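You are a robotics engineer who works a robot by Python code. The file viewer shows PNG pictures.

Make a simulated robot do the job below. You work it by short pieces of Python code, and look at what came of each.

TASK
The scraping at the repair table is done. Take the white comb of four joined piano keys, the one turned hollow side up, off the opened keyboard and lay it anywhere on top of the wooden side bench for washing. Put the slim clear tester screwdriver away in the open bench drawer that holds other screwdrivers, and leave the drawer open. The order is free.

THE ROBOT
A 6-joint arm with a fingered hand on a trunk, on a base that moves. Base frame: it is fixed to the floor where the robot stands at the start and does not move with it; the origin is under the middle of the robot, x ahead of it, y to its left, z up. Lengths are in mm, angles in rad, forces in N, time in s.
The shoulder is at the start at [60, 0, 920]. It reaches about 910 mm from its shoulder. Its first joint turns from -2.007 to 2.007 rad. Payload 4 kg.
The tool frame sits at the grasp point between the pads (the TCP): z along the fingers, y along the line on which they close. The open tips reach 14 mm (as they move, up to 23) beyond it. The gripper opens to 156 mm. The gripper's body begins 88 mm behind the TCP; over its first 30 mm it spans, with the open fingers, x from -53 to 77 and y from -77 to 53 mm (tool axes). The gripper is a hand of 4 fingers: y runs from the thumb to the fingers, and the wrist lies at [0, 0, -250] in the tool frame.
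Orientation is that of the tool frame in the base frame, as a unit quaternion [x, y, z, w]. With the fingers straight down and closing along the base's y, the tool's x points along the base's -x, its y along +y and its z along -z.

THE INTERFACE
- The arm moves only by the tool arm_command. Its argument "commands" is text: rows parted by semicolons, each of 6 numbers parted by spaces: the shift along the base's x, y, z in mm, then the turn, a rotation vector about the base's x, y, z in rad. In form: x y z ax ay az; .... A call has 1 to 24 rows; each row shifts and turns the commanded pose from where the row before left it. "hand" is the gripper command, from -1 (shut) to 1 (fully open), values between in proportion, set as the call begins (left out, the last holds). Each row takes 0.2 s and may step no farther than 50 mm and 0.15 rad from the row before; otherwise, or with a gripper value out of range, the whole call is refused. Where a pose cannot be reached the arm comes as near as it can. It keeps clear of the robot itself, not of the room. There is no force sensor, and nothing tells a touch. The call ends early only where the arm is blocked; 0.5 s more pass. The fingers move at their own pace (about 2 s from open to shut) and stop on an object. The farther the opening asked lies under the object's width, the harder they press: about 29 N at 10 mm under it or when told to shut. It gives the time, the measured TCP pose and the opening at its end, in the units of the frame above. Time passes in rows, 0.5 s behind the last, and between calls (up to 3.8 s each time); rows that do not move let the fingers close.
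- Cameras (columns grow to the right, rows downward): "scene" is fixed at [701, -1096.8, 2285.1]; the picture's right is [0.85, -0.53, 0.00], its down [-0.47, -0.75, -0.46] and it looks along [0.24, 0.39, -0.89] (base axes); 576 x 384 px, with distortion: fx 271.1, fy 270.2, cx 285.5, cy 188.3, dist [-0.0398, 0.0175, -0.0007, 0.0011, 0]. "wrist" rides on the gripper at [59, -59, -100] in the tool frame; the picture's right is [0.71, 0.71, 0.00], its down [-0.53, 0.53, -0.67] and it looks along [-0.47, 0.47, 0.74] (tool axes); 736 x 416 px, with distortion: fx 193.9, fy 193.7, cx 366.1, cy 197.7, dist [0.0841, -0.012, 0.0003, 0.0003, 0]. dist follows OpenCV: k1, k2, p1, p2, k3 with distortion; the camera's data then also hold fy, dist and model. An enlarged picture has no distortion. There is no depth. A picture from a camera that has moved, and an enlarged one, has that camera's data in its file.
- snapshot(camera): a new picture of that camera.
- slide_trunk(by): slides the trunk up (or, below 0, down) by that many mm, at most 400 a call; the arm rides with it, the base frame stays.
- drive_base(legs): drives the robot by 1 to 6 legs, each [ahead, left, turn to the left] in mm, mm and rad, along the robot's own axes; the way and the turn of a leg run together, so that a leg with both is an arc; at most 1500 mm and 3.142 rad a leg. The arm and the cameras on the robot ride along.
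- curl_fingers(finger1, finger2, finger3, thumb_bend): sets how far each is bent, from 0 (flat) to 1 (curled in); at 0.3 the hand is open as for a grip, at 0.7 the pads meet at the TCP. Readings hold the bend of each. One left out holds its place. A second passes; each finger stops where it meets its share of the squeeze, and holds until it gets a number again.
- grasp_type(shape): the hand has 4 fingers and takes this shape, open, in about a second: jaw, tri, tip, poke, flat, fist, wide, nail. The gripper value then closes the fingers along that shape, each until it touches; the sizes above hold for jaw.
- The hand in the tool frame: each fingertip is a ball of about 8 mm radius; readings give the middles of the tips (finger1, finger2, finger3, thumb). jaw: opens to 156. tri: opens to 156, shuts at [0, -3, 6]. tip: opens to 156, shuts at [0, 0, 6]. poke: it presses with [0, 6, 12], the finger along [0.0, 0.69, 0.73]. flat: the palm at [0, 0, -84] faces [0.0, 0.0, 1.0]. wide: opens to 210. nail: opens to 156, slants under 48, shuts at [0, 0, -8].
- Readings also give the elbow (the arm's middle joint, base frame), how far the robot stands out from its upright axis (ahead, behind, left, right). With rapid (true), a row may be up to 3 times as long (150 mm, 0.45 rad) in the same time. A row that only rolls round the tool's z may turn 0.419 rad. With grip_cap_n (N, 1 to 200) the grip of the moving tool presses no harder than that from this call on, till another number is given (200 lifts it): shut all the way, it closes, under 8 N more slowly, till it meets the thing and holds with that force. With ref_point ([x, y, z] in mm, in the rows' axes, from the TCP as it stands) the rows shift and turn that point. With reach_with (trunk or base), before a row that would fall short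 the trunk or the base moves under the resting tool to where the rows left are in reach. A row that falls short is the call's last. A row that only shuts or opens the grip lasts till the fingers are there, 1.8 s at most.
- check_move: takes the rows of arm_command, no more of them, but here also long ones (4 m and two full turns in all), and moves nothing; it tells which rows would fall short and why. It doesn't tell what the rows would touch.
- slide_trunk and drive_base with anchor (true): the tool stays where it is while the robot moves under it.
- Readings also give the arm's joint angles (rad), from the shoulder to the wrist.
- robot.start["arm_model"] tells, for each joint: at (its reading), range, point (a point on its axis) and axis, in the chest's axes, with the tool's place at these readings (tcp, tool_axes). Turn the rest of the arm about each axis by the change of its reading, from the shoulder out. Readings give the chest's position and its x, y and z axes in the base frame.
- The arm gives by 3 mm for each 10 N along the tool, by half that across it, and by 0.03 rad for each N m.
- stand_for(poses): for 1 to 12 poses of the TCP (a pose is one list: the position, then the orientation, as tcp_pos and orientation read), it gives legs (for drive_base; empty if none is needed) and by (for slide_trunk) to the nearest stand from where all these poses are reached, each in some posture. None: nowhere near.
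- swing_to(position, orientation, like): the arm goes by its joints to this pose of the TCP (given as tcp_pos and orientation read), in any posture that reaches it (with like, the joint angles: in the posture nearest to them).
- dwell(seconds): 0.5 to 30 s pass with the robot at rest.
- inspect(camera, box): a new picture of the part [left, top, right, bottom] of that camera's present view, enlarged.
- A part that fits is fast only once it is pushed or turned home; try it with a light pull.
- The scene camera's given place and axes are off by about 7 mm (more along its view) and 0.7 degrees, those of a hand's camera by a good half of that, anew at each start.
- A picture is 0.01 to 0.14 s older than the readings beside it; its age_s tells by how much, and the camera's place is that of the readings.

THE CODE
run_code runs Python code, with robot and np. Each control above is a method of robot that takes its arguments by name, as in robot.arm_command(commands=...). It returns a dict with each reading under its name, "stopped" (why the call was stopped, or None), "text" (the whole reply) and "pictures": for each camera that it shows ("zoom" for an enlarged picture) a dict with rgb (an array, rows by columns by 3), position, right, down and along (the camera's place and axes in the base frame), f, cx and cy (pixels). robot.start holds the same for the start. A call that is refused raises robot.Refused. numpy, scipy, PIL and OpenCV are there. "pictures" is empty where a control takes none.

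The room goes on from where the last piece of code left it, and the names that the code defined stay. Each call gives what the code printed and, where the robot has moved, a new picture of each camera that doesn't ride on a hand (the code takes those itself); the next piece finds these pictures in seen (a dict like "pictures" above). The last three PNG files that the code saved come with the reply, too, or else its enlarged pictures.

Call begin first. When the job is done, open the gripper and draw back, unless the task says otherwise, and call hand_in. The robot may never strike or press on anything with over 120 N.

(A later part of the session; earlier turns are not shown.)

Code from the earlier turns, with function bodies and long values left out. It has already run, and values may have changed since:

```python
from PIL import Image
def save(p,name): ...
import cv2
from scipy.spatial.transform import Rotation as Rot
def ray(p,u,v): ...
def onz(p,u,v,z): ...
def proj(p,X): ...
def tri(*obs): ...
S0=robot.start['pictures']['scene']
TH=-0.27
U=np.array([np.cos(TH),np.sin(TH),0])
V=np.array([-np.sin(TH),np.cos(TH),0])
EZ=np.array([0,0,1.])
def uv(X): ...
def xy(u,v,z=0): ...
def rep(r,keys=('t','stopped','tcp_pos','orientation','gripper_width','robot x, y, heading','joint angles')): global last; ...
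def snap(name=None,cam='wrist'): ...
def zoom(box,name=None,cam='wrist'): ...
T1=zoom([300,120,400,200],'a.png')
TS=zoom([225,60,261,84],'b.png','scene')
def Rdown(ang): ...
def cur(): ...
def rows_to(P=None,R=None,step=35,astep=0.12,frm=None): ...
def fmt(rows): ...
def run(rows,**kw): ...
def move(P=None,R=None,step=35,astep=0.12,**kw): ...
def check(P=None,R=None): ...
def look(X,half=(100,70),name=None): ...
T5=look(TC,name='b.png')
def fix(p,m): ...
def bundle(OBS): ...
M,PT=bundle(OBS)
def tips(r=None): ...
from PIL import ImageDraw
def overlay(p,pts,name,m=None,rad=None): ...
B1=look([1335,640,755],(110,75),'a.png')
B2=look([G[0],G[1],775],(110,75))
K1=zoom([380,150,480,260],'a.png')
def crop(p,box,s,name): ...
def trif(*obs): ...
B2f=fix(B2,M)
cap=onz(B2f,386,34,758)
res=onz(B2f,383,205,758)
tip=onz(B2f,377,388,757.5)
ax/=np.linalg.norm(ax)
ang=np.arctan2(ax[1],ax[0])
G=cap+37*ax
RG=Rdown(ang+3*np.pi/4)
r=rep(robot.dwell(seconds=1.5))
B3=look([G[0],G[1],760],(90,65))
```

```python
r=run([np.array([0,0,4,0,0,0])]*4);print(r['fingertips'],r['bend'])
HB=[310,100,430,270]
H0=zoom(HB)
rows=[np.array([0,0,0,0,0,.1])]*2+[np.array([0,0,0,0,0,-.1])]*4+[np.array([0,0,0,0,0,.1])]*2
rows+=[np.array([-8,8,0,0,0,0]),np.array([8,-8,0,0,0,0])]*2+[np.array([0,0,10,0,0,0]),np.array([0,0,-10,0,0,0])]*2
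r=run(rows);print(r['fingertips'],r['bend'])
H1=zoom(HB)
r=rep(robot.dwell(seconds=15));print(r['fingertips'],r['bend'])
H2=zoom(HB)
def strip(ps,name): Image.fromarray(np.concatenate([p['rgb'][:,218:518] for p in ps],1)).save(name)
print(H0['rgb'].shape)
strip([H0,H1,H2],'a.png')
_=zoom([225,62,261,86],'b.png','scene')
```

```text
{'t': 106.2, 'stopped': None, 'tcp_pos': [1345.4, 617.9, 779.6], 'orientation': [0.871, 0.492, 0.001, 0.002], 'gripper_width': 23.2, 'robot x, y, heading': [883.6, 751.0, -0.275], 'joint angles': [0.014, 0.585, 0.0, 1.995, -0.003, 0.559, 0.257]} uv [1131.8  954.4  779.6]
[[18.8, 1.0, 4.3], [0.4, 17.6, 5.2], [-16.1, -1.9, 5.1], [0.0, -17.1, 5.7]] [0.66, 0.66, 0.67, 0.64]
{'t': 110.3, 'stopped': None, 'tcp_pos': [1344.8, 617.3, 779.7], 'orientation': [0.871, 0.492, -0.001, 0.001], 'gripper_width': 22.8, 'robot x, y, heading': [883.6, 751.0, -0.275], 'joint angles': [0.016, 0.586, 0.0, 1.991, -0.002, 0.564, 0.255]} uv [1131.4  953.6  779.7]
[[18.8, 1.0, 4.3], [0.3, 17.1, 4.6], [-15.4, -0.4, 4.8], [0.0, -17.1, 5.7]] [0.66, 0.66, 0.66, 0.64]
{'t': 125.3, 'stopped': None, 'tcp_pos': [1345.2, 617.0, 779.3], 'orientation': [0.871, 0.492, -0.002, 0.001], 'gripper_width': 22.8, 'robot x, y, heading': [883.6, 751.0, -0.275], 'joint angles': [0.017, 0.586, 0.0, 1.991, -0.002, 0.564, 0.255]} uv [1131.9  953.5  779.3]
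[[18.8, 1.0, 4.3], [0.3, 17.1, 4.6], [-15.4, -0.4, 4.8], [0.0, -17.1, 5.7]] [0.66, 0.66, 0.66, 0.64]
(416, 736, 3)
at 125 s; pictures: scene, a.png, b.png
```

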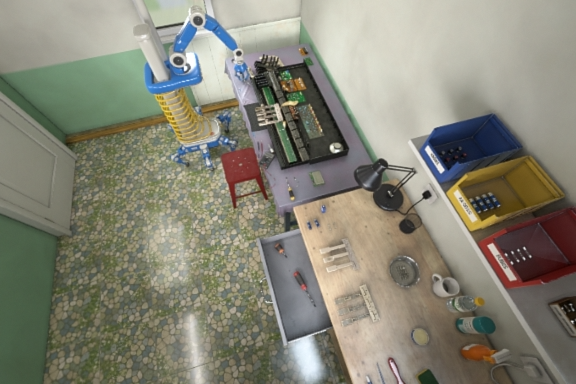

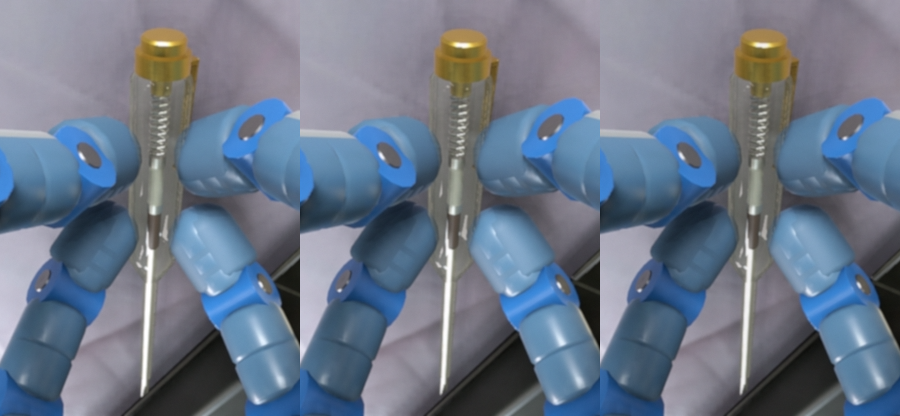

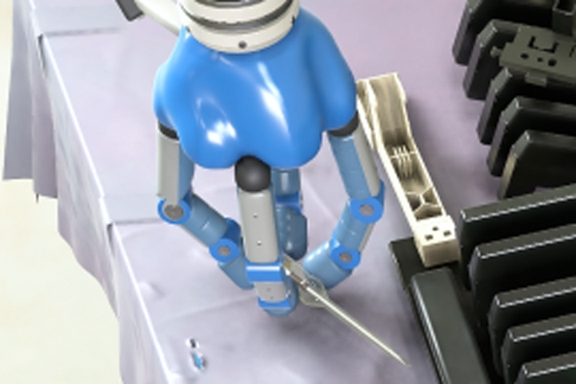

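```python
move([1335,620,900],RG,step=8)
H1=zoom(HB)
r=rep(robot.drive_base(legs=[[-240,0,0.005]]));print(uv(r['robot x, y, heading']),r['fingertips'])
H2=zoom(HB)
strip([H0,H1,H2],'a.png')
for a in [(200,383),(60,383),(280,383)]: print(uv(onz(S0,*a,0)))
```

```text
{'t': 128.8, 'stopped': None, 'tcp_pos': [1336.0, 621.3, 898.7], 'orientation': [0.869, 0.495, 0.002, -0.001], 'gripper_width': 22.9, 'robot x, y, heading': [883.6, 751.0, -0.275], 'joint angles': [0.016, 0.291, 0.0, 2.005, 0.003, 0.841, 0.246]} uv [1121.9  955.1  898.7]
{'t': 133.1, 'stopped': None, 'tcp_pos': [1102.7, 688.6, 899.8], 'orientation': [0.868, 0.496, 0.002, 0.001], 'gripper_width': 23.4, 'robot x, y, heading': [649.3, 820.9, -0.269], 'joint angles': [0.017, 0.291, 0.0, 2.005, 0.003, 0.843, 0.246]} uv [879.1 957.8 899.8]
[406.8 964.3  -0.3] [[18.8, 1.0, 4.3], [0.3, 17.1, 4.6], [-15.4, -0.4, 4.8], [0.0, -17.1, 5.7]]
[  292.2 -1042.1     0. ]
[-658.7 -771.8    0. ]
[  831.9 -1196.      0. ]
at 133 s; pictures: scene, a.png
```

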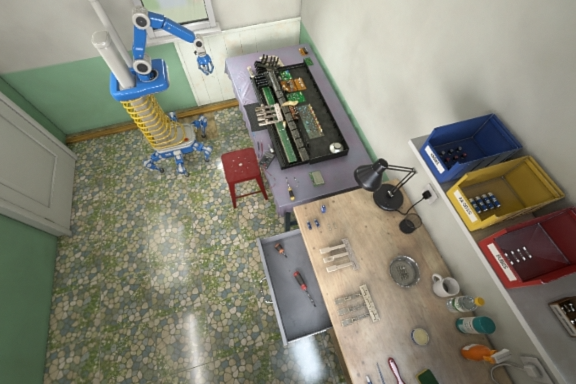

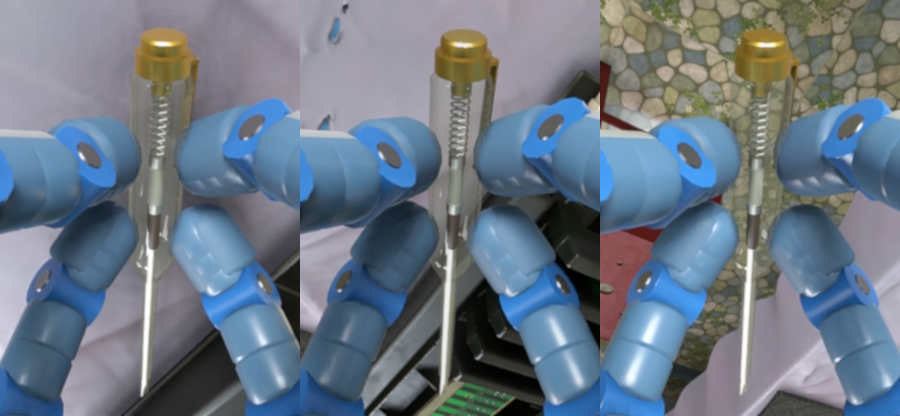

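```python
rep(robot.slide_trunk(by=80))
r=rep(robot.drive_base(legs=[[0,-1250,0]]));print(uv(r['robot x, y, heading']),r['fingertips'])
H2=zoom(HB)
strip([H0,H1,H2],'a.png')
D0=snap('w.png')
```

```text
{'t': 134.7, 'stopped': None, 'tcp_pos': [1102.5, 688.6, 979.7], 'orientation': [0.868, 0.496, 0.002, 0.001], 'gripper_width': 23.4, 'robot x, y, heading': [649.2, 820.9, -0.269], 'joint angles': [0.017, 0.291, 0.0, 2.005, 0.003, 0.843, 0.246]} uv [878.9 957.7 979.7]
{'t': 150.9, 'stopped': None, 'tcp_pos': [772.1, -525.5, 978.6], 'orientation': [0.867, 0.498, 0.002, 0.0], 'gripper_width': 23.3, 'robot x, y, heading': [318.0, -399.3, -0.264], 'joint angles': [0.016, 0.29, 0.0, 2.005, 0.003, 0.845, 0.246]} uv [ 884.3 -300.5  978.6]
[ 413.  -300.    -0.3] [[18.8, 1.0, 4.3], [0.3, 17.1, 4.6], [-15.4, -0.4, 4.8], [0.2, -16.6, 4.5]]
at 151 s; pictures: scene, a.png, w.png
```

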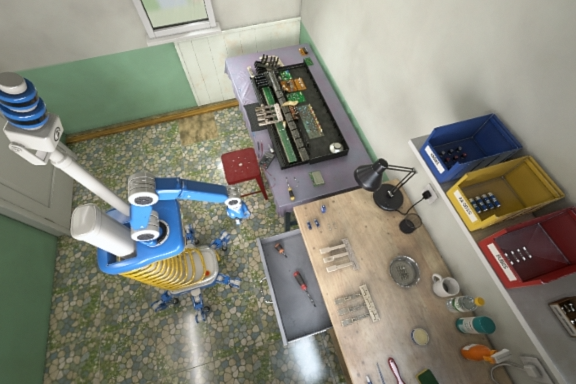

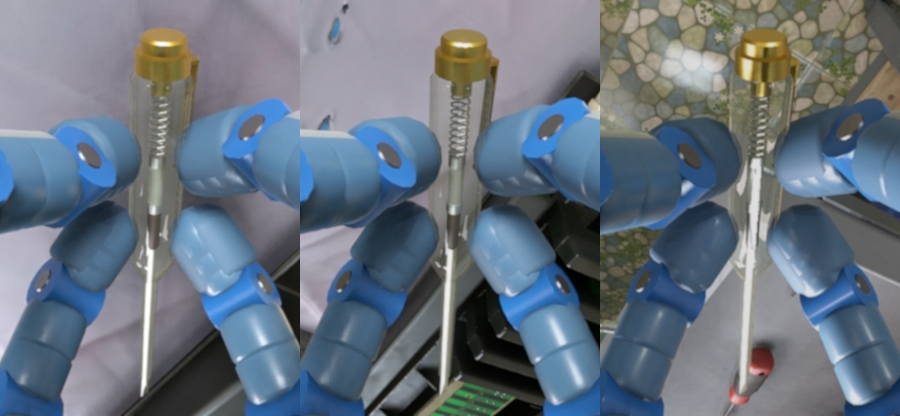

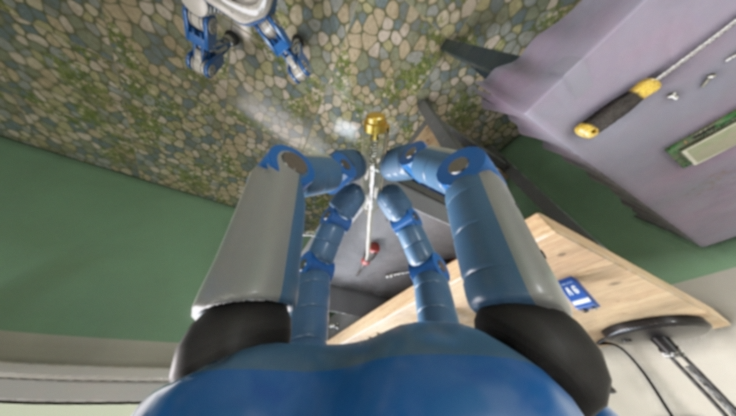

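```python
SD=zoom([240,195,360,275],'a.png','scene')
SD2=zoom([250,270,370,350],'b.png','scene')
D0z=zoom([330,180,620,340],'c.png')
```

```text
at 151 s; pictures: a.png, b.png, c.png
```

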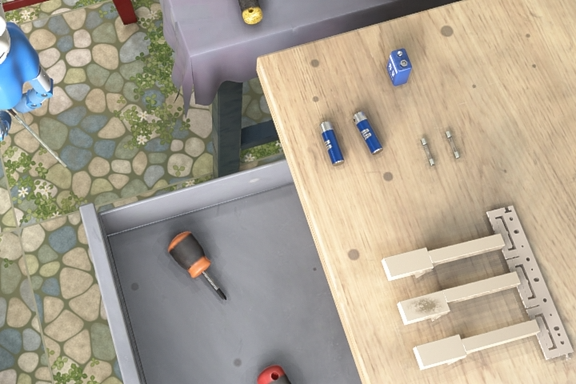

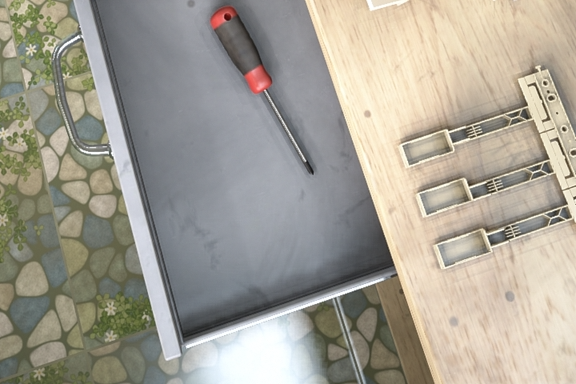

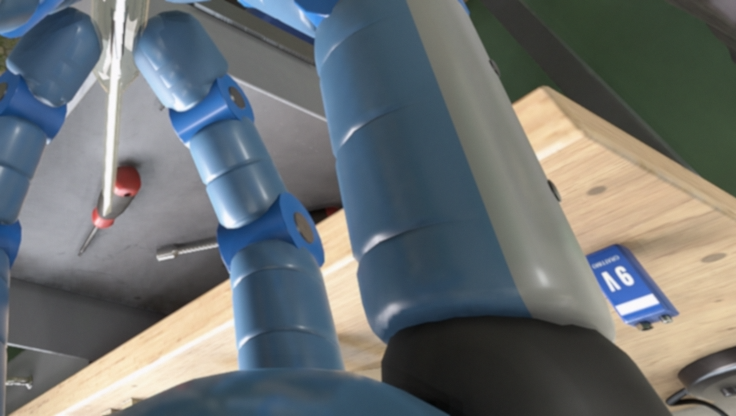

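```python
Df=fix(D0z,M)
def t2(a,b):
    X,e=tri(a,b);print(X,'uv',uv(X),e);return X
t2((Df,582,130),(SD,258,58))
t2((Df,597,190),(SD,315,63))
t2((Df,714,258),(SD,447,31))
t2((Df,80,255),(SD2,312,173))
t2((Df,128,178),(SD2,226,17))
# scene camera vs wrist fit on the table
print('scene offset check');print(onz(TS,188,315,758.5)-PT['cap'],onz(TS,290,149,757)-PT['tip'])
```

```text
[1060.8 -602.7  893.9] uv [1183.1 -298.   893.9] [3.2, 3.2]
[1113.2 -644.5  897.6] uv [1244.8 -324.3  897.6] [3.1, 3.1]
[1268.7 -692.4  899.2] uv [1407.4 -329.   899.2] [3.6, 3.6]
[  886.5 -1092.8   752.7] uv [1145.9 -816.7  752.7] [0.8, 0.8]
[ 895.1 -901.9  758.2] uv [1103.2 -630.5  758.2] [0.4, 0.4]
scene offset check
[ -0.7 -17.3   0. ] [ -0.2 -17.9  -0.1]
at 151 s; pictures: none, as the robot has not moved
```

```python
for a in [(185,335),(110,40),(392,275)]: print('floor',uv(onz(SD2,*a,745)))
for a in [(180,355),(165,358),(395,272)]: print('rim',uv(onz(SD2,*a,830)))
r=rep(robot.drive_base(legs=[[0,-400,0],[150,0,0]]));print(uv(r['robot x, y, heading']),r['fingertips'])
D1=snap('w.png')
D1z=zoom([270,80,470,330],'a.png')
```

```text
floor [ 964.8 -928.2  745. ]
floor [ 965.8 -615.5  745. ]
floor [1195.9 -936.7  745. ]
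rim [ 955.3 -940.2  830. ]
rim [ 940.2 -938.5  830. ]
rim [1187.2 -931.3  830. ]
{'t': 159.4, 'stopped': None, 'tcp_pos': [810.5, -953.4, 978.4], 'orientation': [0.867, 0.498, 0.002, 0.0], 'gripper_width': 22.9, 'robot x, y, heading': [363.0, -826.8, -0.263], 'joint angles': [0.016, 0.29, 0.0, 2.004, 0.003, 0.845, 0.246]} uv [1035.4 -702.7  978.4]
[ 570.4 -700.    -0.3] [[18.8, 1.0, 4.3], [0.3, 17.1, 4.6], [-15.4, -0.4, 4.8], [0.2, -16.6, 4.5]]
at 159 s; pictures: scene, w.png, a.png
```

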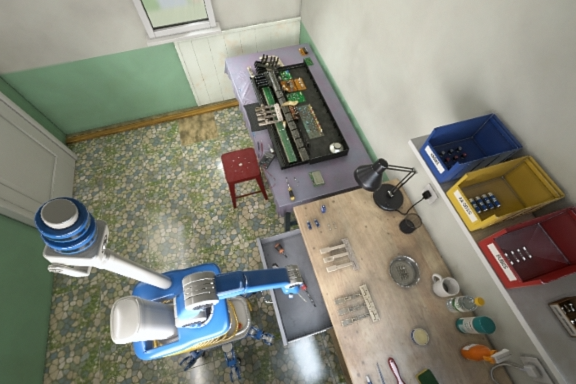

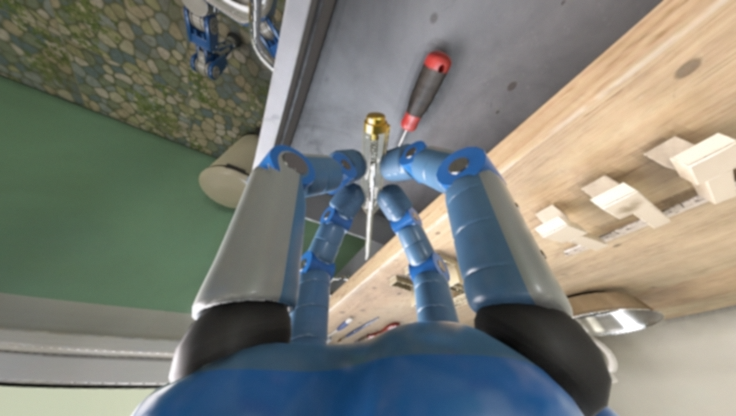

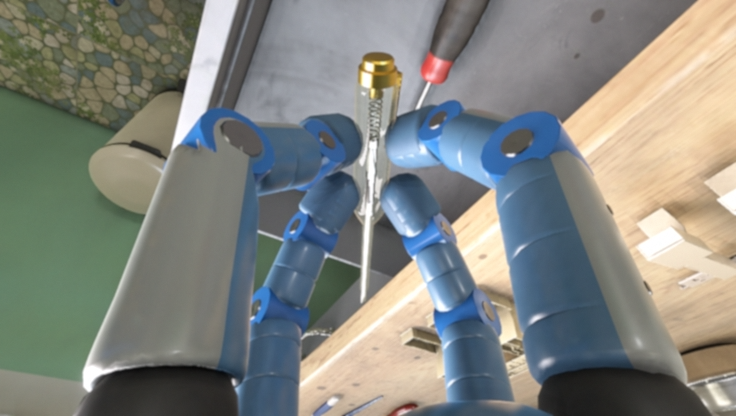

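```python
E1=zoom([290,0,560,150],'a.png')
RD=cur()[1]
rep(robot.slide_trunk(by=-80))
move(xy(1050,-720,850),RD,step=12);rep(robot.dwell(seconds=.5))
E2=zoom([290,0,560,150],'b.png');E2W=snap('w.png')
```

```text
{'t': 161.0, 'stopped': None, 'tcp_pos': [811.9, -952.7, 898.5], 'orientation': [0.867, 0.498, 0.002, 0.0], 'gripper_width': 22.9, 'robot x, y, heading': [363.2, -826.9, -0.263], 'joint angles': [0.016, 0.288, 0.0, 2.004, 0.003, 0.848, 0.246]} uv [1036.6 -701.6  898.5]
{'t': 163.3, 'stopped': None, 'tcp_pos': [820.1, -973.5, 851.3], 'orientation': [0.867, 0.498, 0.002, 0.0], 'gripper_width': 22.9, 'robot x, y, heading': [363.2, -826.9, -0.263], 'joint angles': [0.059, 0.422, 0.0, 1.977, 0.005, 0.74, 0.202]} uv [1050.1 -719.5  851.3]
{'t': 163.8, 'stopped': None, 'tcp_pos': [820.1, -973.5, 851.3], 'orientation': [0.867, 0.498, 0.002, 0.0], 'gripper_width': 22.9, 'robot x, y, heading': [363.2, -826.9, -0.263], 'joint angles': [0.059, 0.422, 0.0, 1.977, 0.005, 0.74, 0.202]} uv [1050.1 -719.5  851.3]
at 164 s; pictures: scene, a.png, b.png, w.png
```

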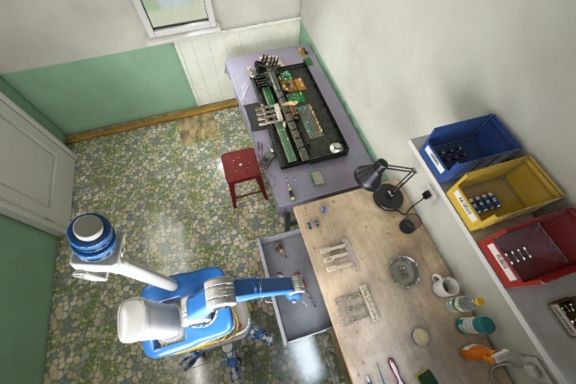

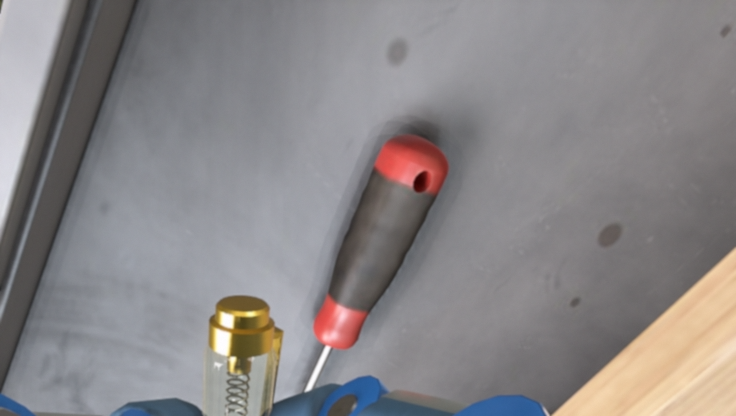

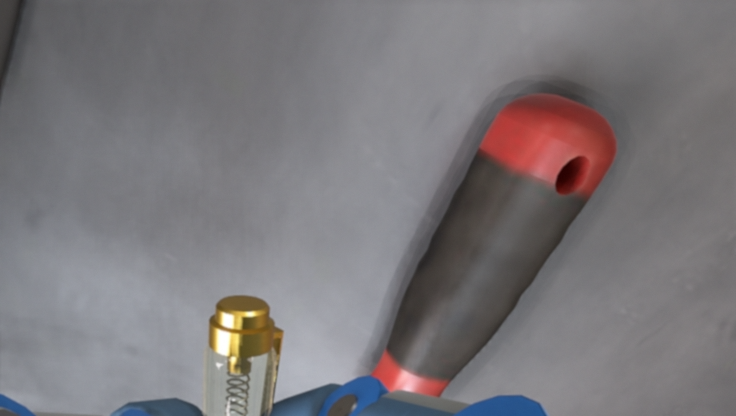

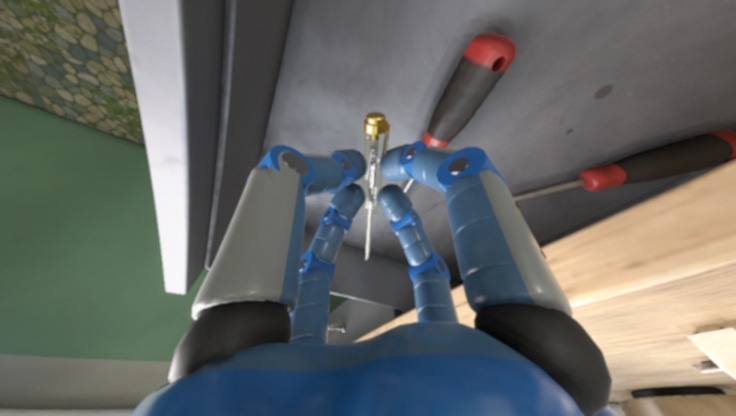

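```python
E3=zoom([540,60,660,160],'a.png')
E4=zoom([120,180,460,330],'b.png')
trif((E1,610,235),(E2W,603.5,92))
trif((E1,575,302),(E2W,569.5,131))
trif((E1,422,181),(E2,572,175))
trif((E1,104,207),(E2,35,213))
```

```text
[1014.1 -897.3  748.5] uv [1216.7 -594.3  748.5] [0.6, 0.6]
[1020.  -932.1  748.1] uv [1231.7 -626.3  748.1] [0.6, 0.6]
[ 893.1 -898.7  778.9] uv [1100.4 -628.   778.9] [0.6, 0.6]
[ 748.9 -954.6  742.6] uv [ 976.4 -720.3  742.6] [1.3, 1.3]
at 164 s; pictures: a.png, b.png
```

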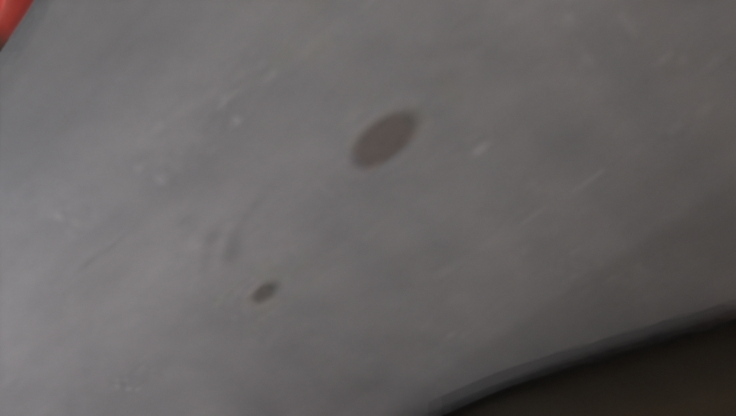

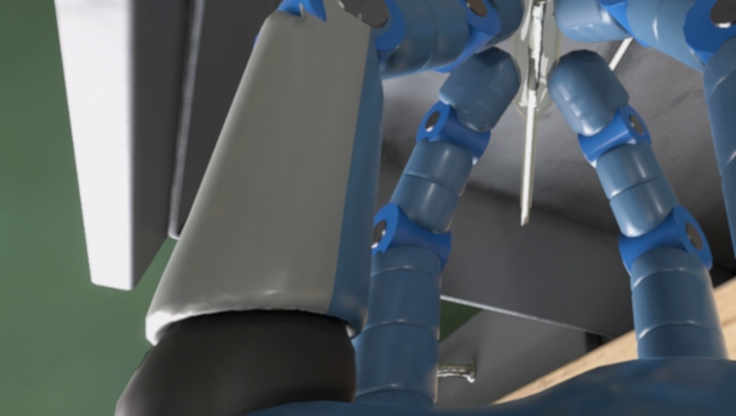

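```python
trif((E1,610,235),(E3,384,139));trif((E1,575,302),(E3,264,292))
Wf=fix(E2W,M);E4f=fix(E4,M)
for a in [(293,0),(265,140)]: print('front wall foot',uv(onz(Wf,*a,748)))
for a in [(480,195),(600,232)]: print('side wall foot',uv(onz(E4f,*a,748)))
t2((E4f,132,289),(SD2,180,355));t2((E4f,91,283),(SD2,165,358))
print('red',uv(onz(Wf,437,138,760)),uv(onz(Wf,407,188,755)))
print('other',uv(onz(Wf,515,198,752)),uv(onz(Wf,600,178,760)))
```

```text
[1014.5 -897.3  748. ] uv [1217.1 -594.2  748. ] [0.6, 0.6]
[1020.3 -932.4  747.7] uv [1232.  -626.4  747.7] [0.4, 0.4]
front wall foot [ 957.4 -672.9  748. ]
front wall foot [ 959.7 -792.   748. ]
side wall foot [1129.6 -930.6  748. ]
side wall foot [1245.9 -928.6  748. ]
[  669.1 -1159.2   856. ] uv [ 954.1 -938.7  856. ] [1.4, 1.4]
[  654.9 -1153.3   857.3] uv [ 938.8 -936.8  857.3] [2.0, 2.0]
red [1113.5 -692.6  760. ] [1132. -763.  755.]
other [1268.4 -707.3  752. ] [1306.9 -641.1  760. ]
at 164 s; pictures: none, as the robot has not moved
```

```python
RD=Rdown(1.04)
move(xy(1056,-795,840),RD,step=12)
move(xy(1056,-795,790),RD,step=8)
move(xy(1056,-795,768),RD,step=5);rep(robot.dwell(seconds=.5));print(tips())
H2=zoom(HB,'a.png');snap('w.png')
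_=zoom([250,270,370,350],'b.png','scene')
```

```text
{'t': 165.8, 'stopped': None, 'tcp_pos': [805.9, -1047.5, 840.5], 'orientation': [0.868, 0.497, -0.001, 0.002], 'gripper_width': 22.9, 'robot x, y, heading': [363.2, -826.9, -0.263], 'joint angles': [0.225, 0.487, 0.0, 1.913, -0.005, 0.742, 0.044]} uv [1056.1 -794.6  840.5]
{'t': 167.7, 'stopped': None, 'tcp_pos': [803.6, -1048.2, 789.7], 'orientation': [0.867, 0.498, 0.002, -0.001], 'gripper_width': 22.9, 'robot x, y, heading': [363.2, -826.9, -0.263], 'joint angles': [0.232, 0.6, 0.0, 1.915, 0.009, 0.628, 0.026]} uv [1054.1 -795.9  789.7]
{'t': 169.3, 'stopped': None, 'tcp_pos': [806.7, -1049.0, 767.7], 'orientation': [0.867, 0.498, -0.002, 0.001], 'gripper_width': 23.0, 'robot x, y, heading': [363.2, -826.9, -0.263], 'joint angles': [0.223, 0.66, 0.0, 1.897, -0.007, 0.588, 0.049]} uv [1057.3 -795.8  767.7]
{'t': 169.8, 'stopped': None, 'tcp_pos': [806.7, -1048.9, 767.8], 'orientation': [0.867, 0.498, -0.002, 0.001], 'gripper_width': 23.0, 'robot x, y, heading': [363.2, -826.9, -0.263], 'joint angles': [0.223, 0.658, 0.0, 1.897, -0.007, 0.588, 0.049]} uv [1057.2 -795.7  767.8]
[[  817.  -1033.2   763.4]
 [  821.6 -1057.3   763.2]
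 [  798.6 -1062.    763.1]
 [  792.5 -1040.4   763.3]]
at 170 s; pictures: scene, a.png, w.png, b.png
```

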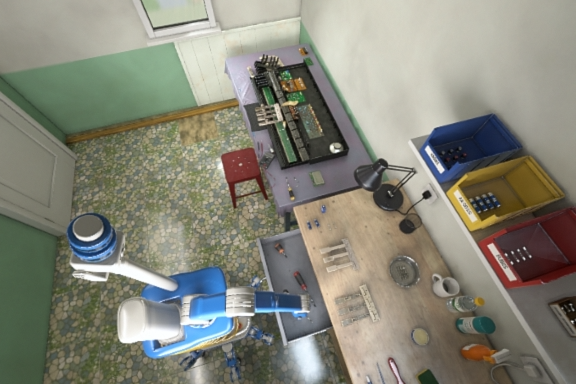

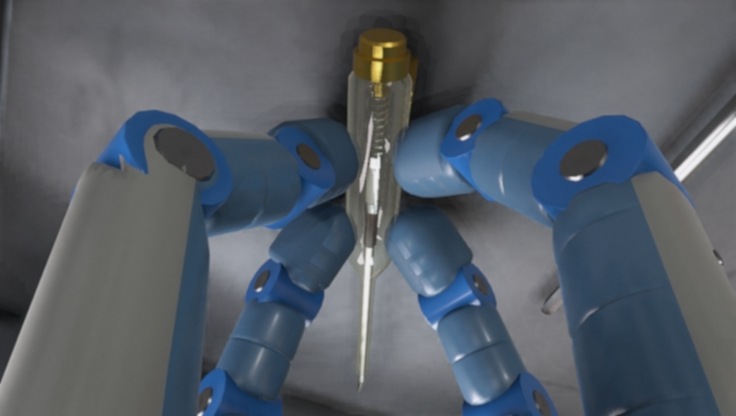

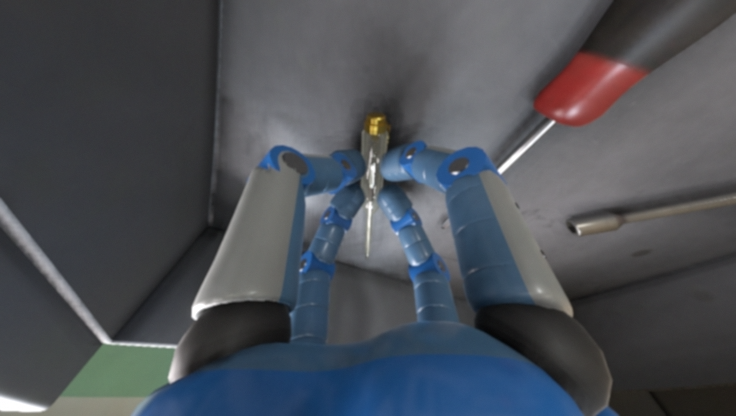

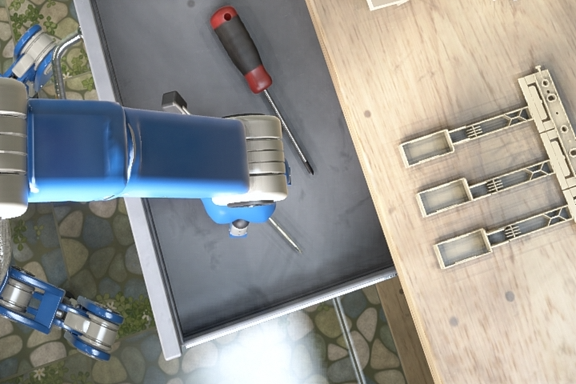

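```python
r=run([np.array([0,0,-1.7,0,0,0])]*3+[np.zeros(6)]);print(r['fingertips'],tips()[:,2])
H1=zoom(HB)
r=run([np.zeros(6)]*4,hand=-1+2*46/156);r=rep(robot.dwell(seconds=1.5));print(r['fingertips'])
H3=zoom(HB)
strip([H2,H1,H3],'a.png')
```

```text
{'t': 171.1, 'stopped': None, 'tcp_pos': [807.0, -1047.2, 762.2], 'orientation': [0.867, 0.498, -0.002, 0.001], 'gripper_width': 23.0, 'robot x, y, heading': [363.2, -826.9, -0.263], 'joint angles': [0.223, 0.67, 0.0, 1.895, -0.007, 0.578, 0.049]} uv [1057.1 -794.   762.2]
[[18.8, 1.0, 4.3], [0.3, 17.1, 4.6], [-15.4, -0.4, 4.8], [0.2, -16.6, 4.5]] [757.8 757.6 757.5 757.7]
{'t': 172.9, 'stopped': None, 'tcp_pos': [807.0, -1047.1, 762.3], 'orientation': [0.867, 0.498, -0.002, 0.001], 'gripper_width': 45.5, 'robot x, y, heading': [363.2, -826.9, -0.263], 'joint angles': [0.223, 0.67, 0.0, 1.895, -0.007, 0.578, 0.049]} uv [1057.1 -793.9  762.3]
{'t': 174.4, 'stopped': None, 'tcp_pos': [807.0, -1047.2, 762.3], 'orientation': [0.867, 0.498, -0.002, 0.001], 'gripper_width': 45.5, 'robot x, y, heading': [363.2, -826.9, -0.263], 'joint angles': [0.223, 0.67, 0.0, 1.895, -0.007, 0.578, 0.049]} uv [1057.1 -794.   762.3]
[[31.5, -0.6, 6.0], [0.1, 31.3, 6.4], [-30.4, 1.1, 6.0], [-0.3, -31.1, 6.5]]
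at 174 s; pictures: scene, a.png
```

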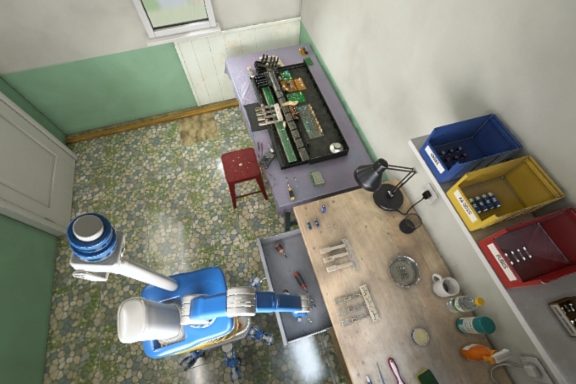

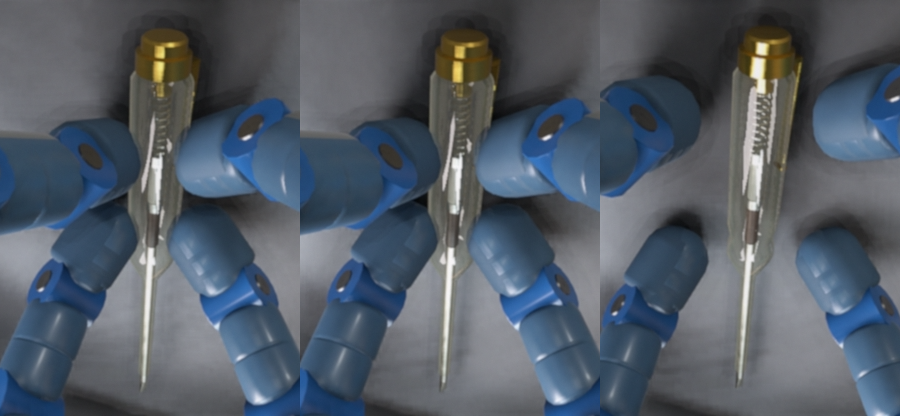

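```python
p0=cur()[0]
move([p0[0],p0[1],800],None,step=10)
move([p0[0],p0[1],950],None,step=25)
rep(robot.slide_trunk(by=150))
move(xy(1000,-700,1100),RD,hand=1,grip_cap_n=200)
_=zoom([240,225,360,350],'a.png','scene')
SB=zoom([285,165,495,305],'b.png','scene')
SB2=zoom([320,264,500,384],'c.png','scene')
```

```text
{'t': 175.6, 'stopped': None, 'tcp_pos': [806.3, -1047.3, 800.8], 'orientation': [0.867, 0.498, -0.002, 0.001], 'gripper_width': 45.5, 'robot x, y, heading': [363.2, -826.9, -0.263], 'joint angles': [0.223, 0.578, 0.0, 1.909, -0.007, 0.656, 0.047]} uv [1056.4 -794.3  800.8]
{'t': 177.3, 'stopped': None, 'tcp_pos': [806.0, -1048.8, 949.9], 'orientation': [0.867, 0.498, -0.002, 0.001], 'gripper_width': 45.5, 'robot x, y, heading': [363.2, -826.9, -0.263], 'joint angles': [0.227, 0.293, 0.0, 1.829, -0.005, 1.021, 0.042]} uv [1056.5 -795.8  949.9]
{'t': 179.8, 'stopped': None, 'tcp_pos': [806.2, -1048.4, 1099.1], 'orientation': [0.867, 0.498, -0.002, 0.001], 'gripper_width': 45.5, 'robot x, y, heading': [363.2, -826.9, -0.263], 'joint angles': [0.227, 0.295, 0.0, 1.829, -0.005, 1.019, 0.042]} uv [1056.6 -795.4 1099.1]
{'t': 181.0, 'stopped': None, 'tcp_pos': [776.9, -941.6, 1099.6], 'orientation': [0.87, 0.493, 0.001, 0.0], 'gripper_width': 140.1, 'robot x, y, heading': [363.2, -826.9, -0.263], 'joint angles': [0.012, 0.096, 0.0, 2.086, 0.002, 0.956, 0.264]} uv [ 999.9 -700.3 1099.6]
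at 181 s; pictures: scene, a.png, b.png, c.png
```

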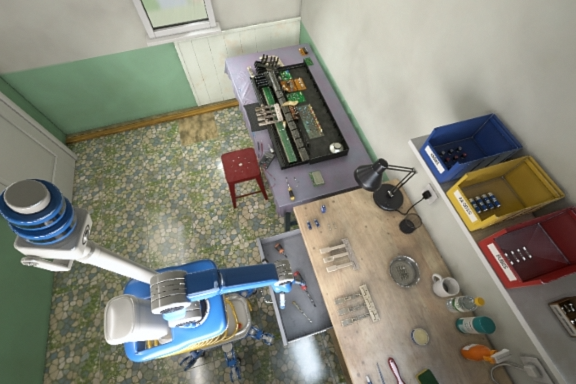

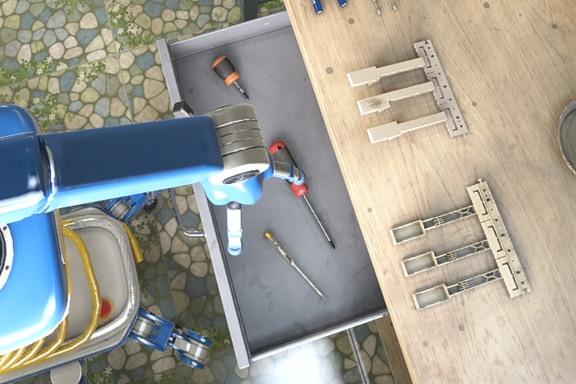

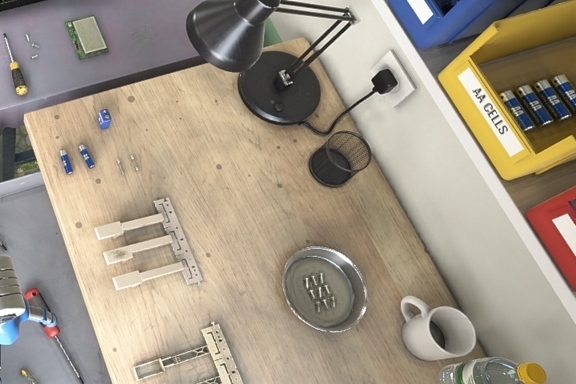

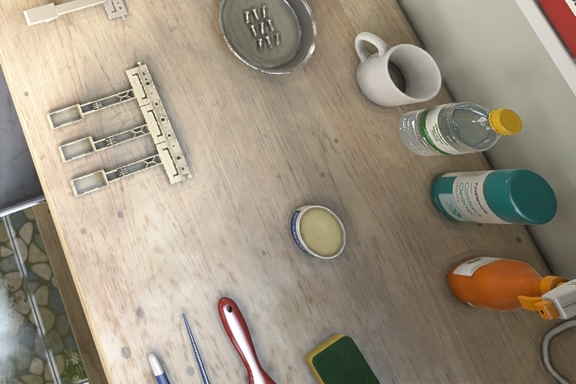

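```python
def ortho(ps,ur,vr,z,s,name,grid=50):
    # picture: up=+u, left=+v
    us=np.arange(ur[1],ur[0],-1/s);vs=np.arange(vr[1],vr[0],-1/s)
    UU,VV=np.meshgrid(us,vs,indexing='ij')
    X=UU[...,None]*U+VV[...,None]*V+z*EZ
    out=np.zeros(UU.shape+(3,),np.uint8)
    for p in ps:
        c=proj(p,X.reshape(-1,3)).reshape(UU.shape+(2,)).astype(np.float32)
        h,w=p['rgb'].shape[:2]
        ok=(c[...,0]>=0)&(c[...,0]<w-1)&(c[...,1]>=0)&(c[...,1]<h-1)&((X-p['position'])@p['along']>0)
        im=cv2.remap(p['rgb'],c[...,0],c[...,1],cv2.INTER_LINEAR);out[ok]=im[ok]
    im=Image.fromarray(out);d=ImageDraw.Draw(im,'RGBA')
    for u in range(int(np.ceil(ur[0]/grid)*grid),int(ur[1]),grid):
        y=(ur[1]-u)*s;d.line([0,y,im.width,y],fill=(0,255,255,90));d.text((2,y-11),str(u),fill=(255,0,0))
    for v in range(int(np.ceil(vr[0]/grid)*grid),int(vr[1]),grid):
        x=(vr[1]-v)*s;d.line([x,0,x,im.height],fill=(0,255,255,90));d.text((x+2,2),str(v),fill=(255,0,0))
    im.save(name)
ortho([seen['scene'],SB,SB2],(1130,1850),(-1300,-230),900,1.0,'a.png')
```

```text
at 181 s; pictures: a.png
```

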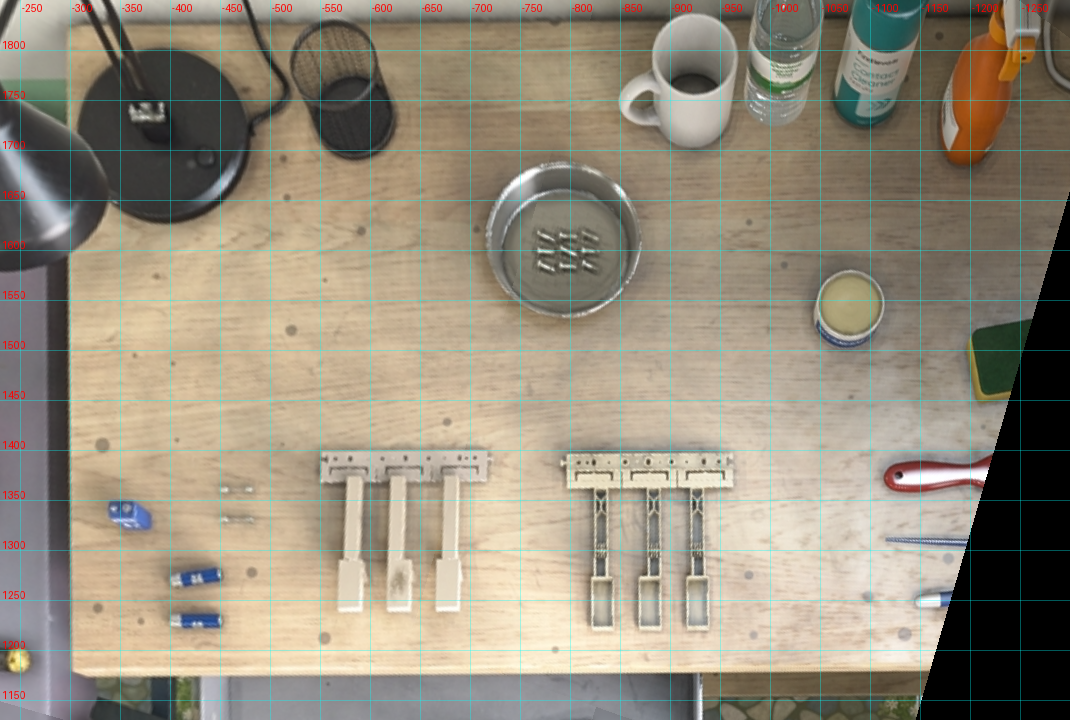

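```python
def Rcam(dir_uv,tilt=0):
    # hand down, camera looking toward dir_uv (angle in the room frame); tilt lifts the view
    R=Rdown(dir_uv+TH+3*np.pi/4)
    d=np.array([np.cos(dir_uv+TH),np.sin(dir_uv+TH),0])
    return Rot.from_rotvec(np.cross(-EZ,d)*tilt)*R
move(xy(1150,-950,1200),Rcam(-1.2))
rep(robot.dwell(seconds=.5))
F1=snap('a.png')
move(xy(1130,-620,1200),Rcam(0.45,0.35))
rep(robot.dwell(seconds=.5))
F2=snap('b.png')
SL=zoom([335,135,440,225],'c.png','scene')
```

```text
{'t': 183.5, 'stopped': None, 'tcp_pos': [854.4, -1222.1, 1199.7], 'orientation': [0.903, 0.429, 0.001, -0.001], 'gripper_width': 155.4, 'robot x, y, heading': [363.2, -826.8, -0.263], 'joint angles': [0.454, 0.719, 0.0, 0.888, 0.002, 1.538, -0.033]} uv [1149.4 -949.9 1199.7]
{'t': 184.0, 'stopped': None, 'tcp_pos': [854.4, -1221.6, 1200.1], 'orientation': [0.903, 0.429, 0.0, 0.0], 'gripper_width': 155.4, 'robot x, y, heading': [363.2, -826.9, -0.263], 'joint angles': [0.452, 0.716, 0.0, 0.894, 0.0, 1.534, -0.033]} uv [1149.3 -949.4 1200.1]
{'t': 187.4, 'stopped': None, 'tcp_pos': [922.0, -900.4, 1202.3], 'orientation': [0.293, 0.941, 0.079, 0.153], 'gripper_width': 155.4, 'robot x, y, heading': [363.2, -826.9, -0.263], 'joint angles': [-0.089, 0.159, 0.0, 1.742, 0.145, 0.918, -1.21]} uv [1128.8 -621.9 1202.3]
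{'t': 187.9, 'stopped': None, 'tcp_pos': [922.2, -900.2, 1202.2], 'orientation': [0.294, 0.94, 0.078, 0.154], 'gripper_width': 155.4, 'robot x, y, heading': [363.2, -826.9, -0.263], 'joint angles': [-0.089, 0.159, 0.0, 1.742, 0.147, 0.918, -1.21]} uv [1128.9 -621.6 1202.2]
at 188 s; pictures: scene, a.png, b.png, c.png
```

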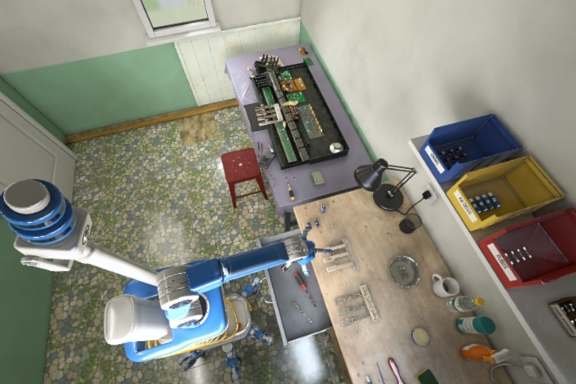

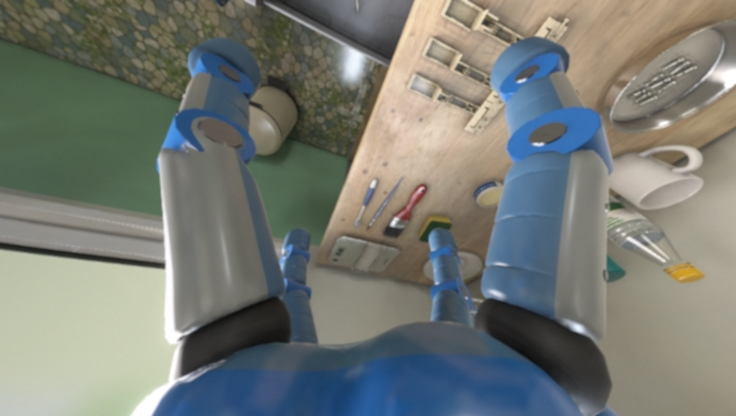

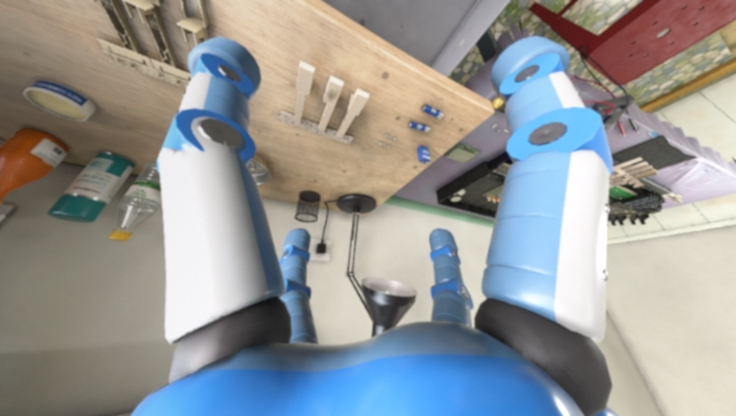

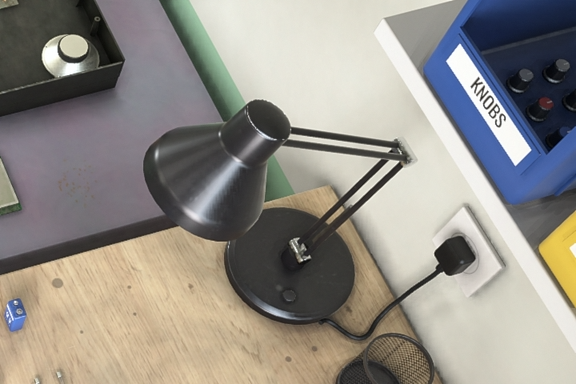

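```python
LZ=zoom([320,180,440,340],'a.png')
F2f=fix(F2,M)
c=t2((F2f,389,287),(SL,205,183))
for a in [(362,281),(416,291)]:
    o,r_=ray(F2f,*a);d=c-o;print('rad',np.linalg.norm(d-r_*(d@r_)))
t2((F2f,350,273),(SL,403,152))
ST=zoom([100,250,320,384],'b.png','scene')
move(xy(1020,-700,1100),Rcam(np.pi-0.001-1.2,0.0))
rep(robot.dwell(seconds=.5));F3=snap('c.png')
```

```text
[1331.6 -776.1 1233.6] uv [1490.4 -392.8 1233.6] [4.3, 4.3]
rad 64.09376654212677
rad 68.53364908790749
[1587.8 -845.9 1172. ] uv [1755.9 -391.7 1172. ] [2.9, 2.9]
{'t': 190.8, 'stopped': None, 'tcp_pos': [797.5, -948.0, 1099.4], 'orientation': [-0.429, 0.903, 0.001, -0.003], 'gripper_width': 155.4, 'robot x, y, heading': [363.2, -826.9, -0.263], 'joint angles': [0.009, 0.168, 0.0, 2.002, 0.0, 0.977, -2.73]} uv [1021.5 -700.9 1099.4]
{'t': 191.3, 'stopped': None, 'tcp_pos': [797.7, -947.8, 1099.6], 'orientation': [-0.428, 0.904, 0.002, -0.003], 'gripper_width': 155.4, 'robot x, y, heading': [363.2, -826.9, -0.263], 'joint angles': [0.009, 0.168, 0.0, 2.002, -0.002, 0.979, -2.726]} uv [1021.6 -700.7 1099.6]
at 191 s; pictures: scene, a.png, b.png, c.png
```

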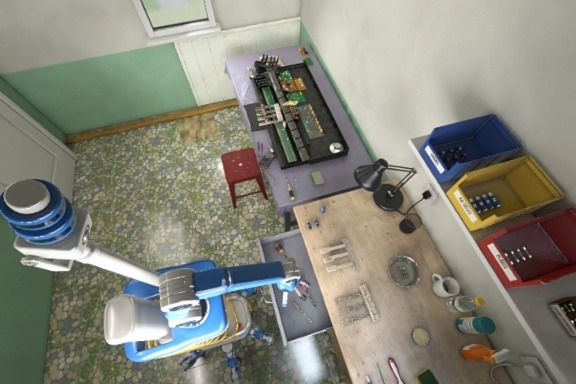

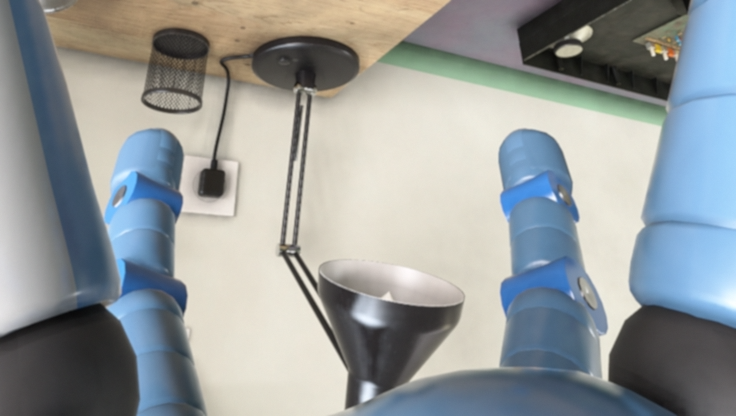

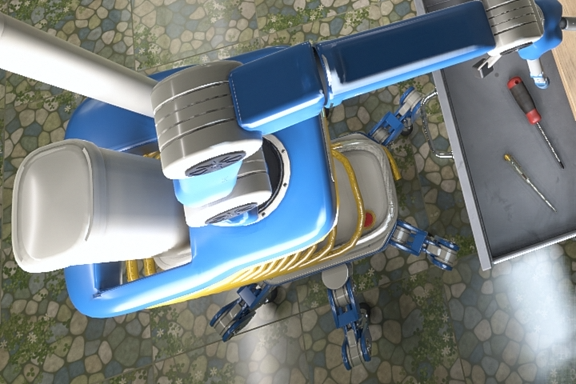

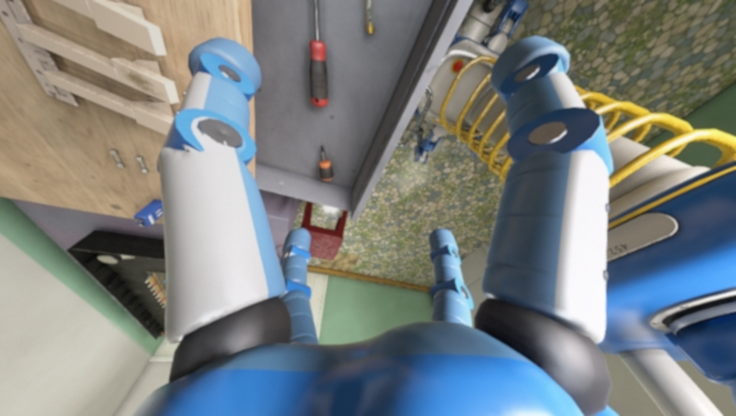

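```python
move(xy(900,-450,1050),Rcam(0.2))
move(xy(760,-290,950),Rcam(-1.75,0.3))
rep(robot.dwell(seconds=.5));F4=snap('a.png')
move(xy(700,-250,880),Rcam(-1.75,0.3))
rep(robot.dwell(seconds=.5));F5=snap('b.png')
```

```text
{'t': 194.8, 'stopped': None, 'tcp_pos': [746.4, -673.4, 1051.1], 'orientation': [0.415, 0.91, -0.006, 0.001], 'gripper_width': 155.4, 'robot x, y, heading': [363.2, -826.9, -0.263], 'joint angles': [-0.737, 0.185, 0.0, 2.147, -0.012, 0.817, -0.232]} uv [ 899.  -449.9 1051.1]
{'t': 198.6, 'stopped': None, 'tcp_pos': [654.0, -482.2, 948.9], 'orientation': [0.975, 0.165, -0.086, 0.123], 'gripper_width': 155.4, 'robot x, y, heading': [363.2, -826.9, -0.263], 'joint angles': [-1.269, 0.75, 0.0, 1.642, -0.042, 1.051, 2.269]} uv [ 758.9 -290.3  948.9]
{'t': 199.1, 'stopped': None, 'tcp_pos': [653.9, -482.4, 949.1], 'orientation': [0.975, 0.166, -0.086, 0.123], 'gripper_width': 155.4, 'robot x, y, heading': [363.2, -826.9, -0.263], 'joint angles': [-1.269, 0.749, 0.0, 1.644, -0.042, 1.047, 2.265]} uv [ 758.9 -290.5  949.1]
{'t': 200.2, 'stopped': None, 'tcp_pos': [609.7, -425.4, 878.5], 'orientation': [0.974, 0.166, -0.085, 0.125], 'gripper_width': 155.4, 'robot x, y, heading': [363.2, -826.9, -0.263], 'joint angles': [-1.398, 0.97, 0.0, 1.47, 0.0, 1.004, 2.368]} uv [ 701.1 -247.4  878.5]
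{'t': 200.7, 'stopped': None, 'tcp_pos': [609.5, -426.3, 879.7], 'orientation': [0.975, 0.166, -0.085, 0.122], 'gripper_width': 155.4, 'robot x, y, heading': [363.2, -826.9, -0.263], 'joint angles': [-1.396, 0.967, 0.0, 1.473, 0.002, 1.002, 2.367]} uv [ 701.1 -248.3  879.7]
at 201 s; pictures: scene, a.png, b.png
```

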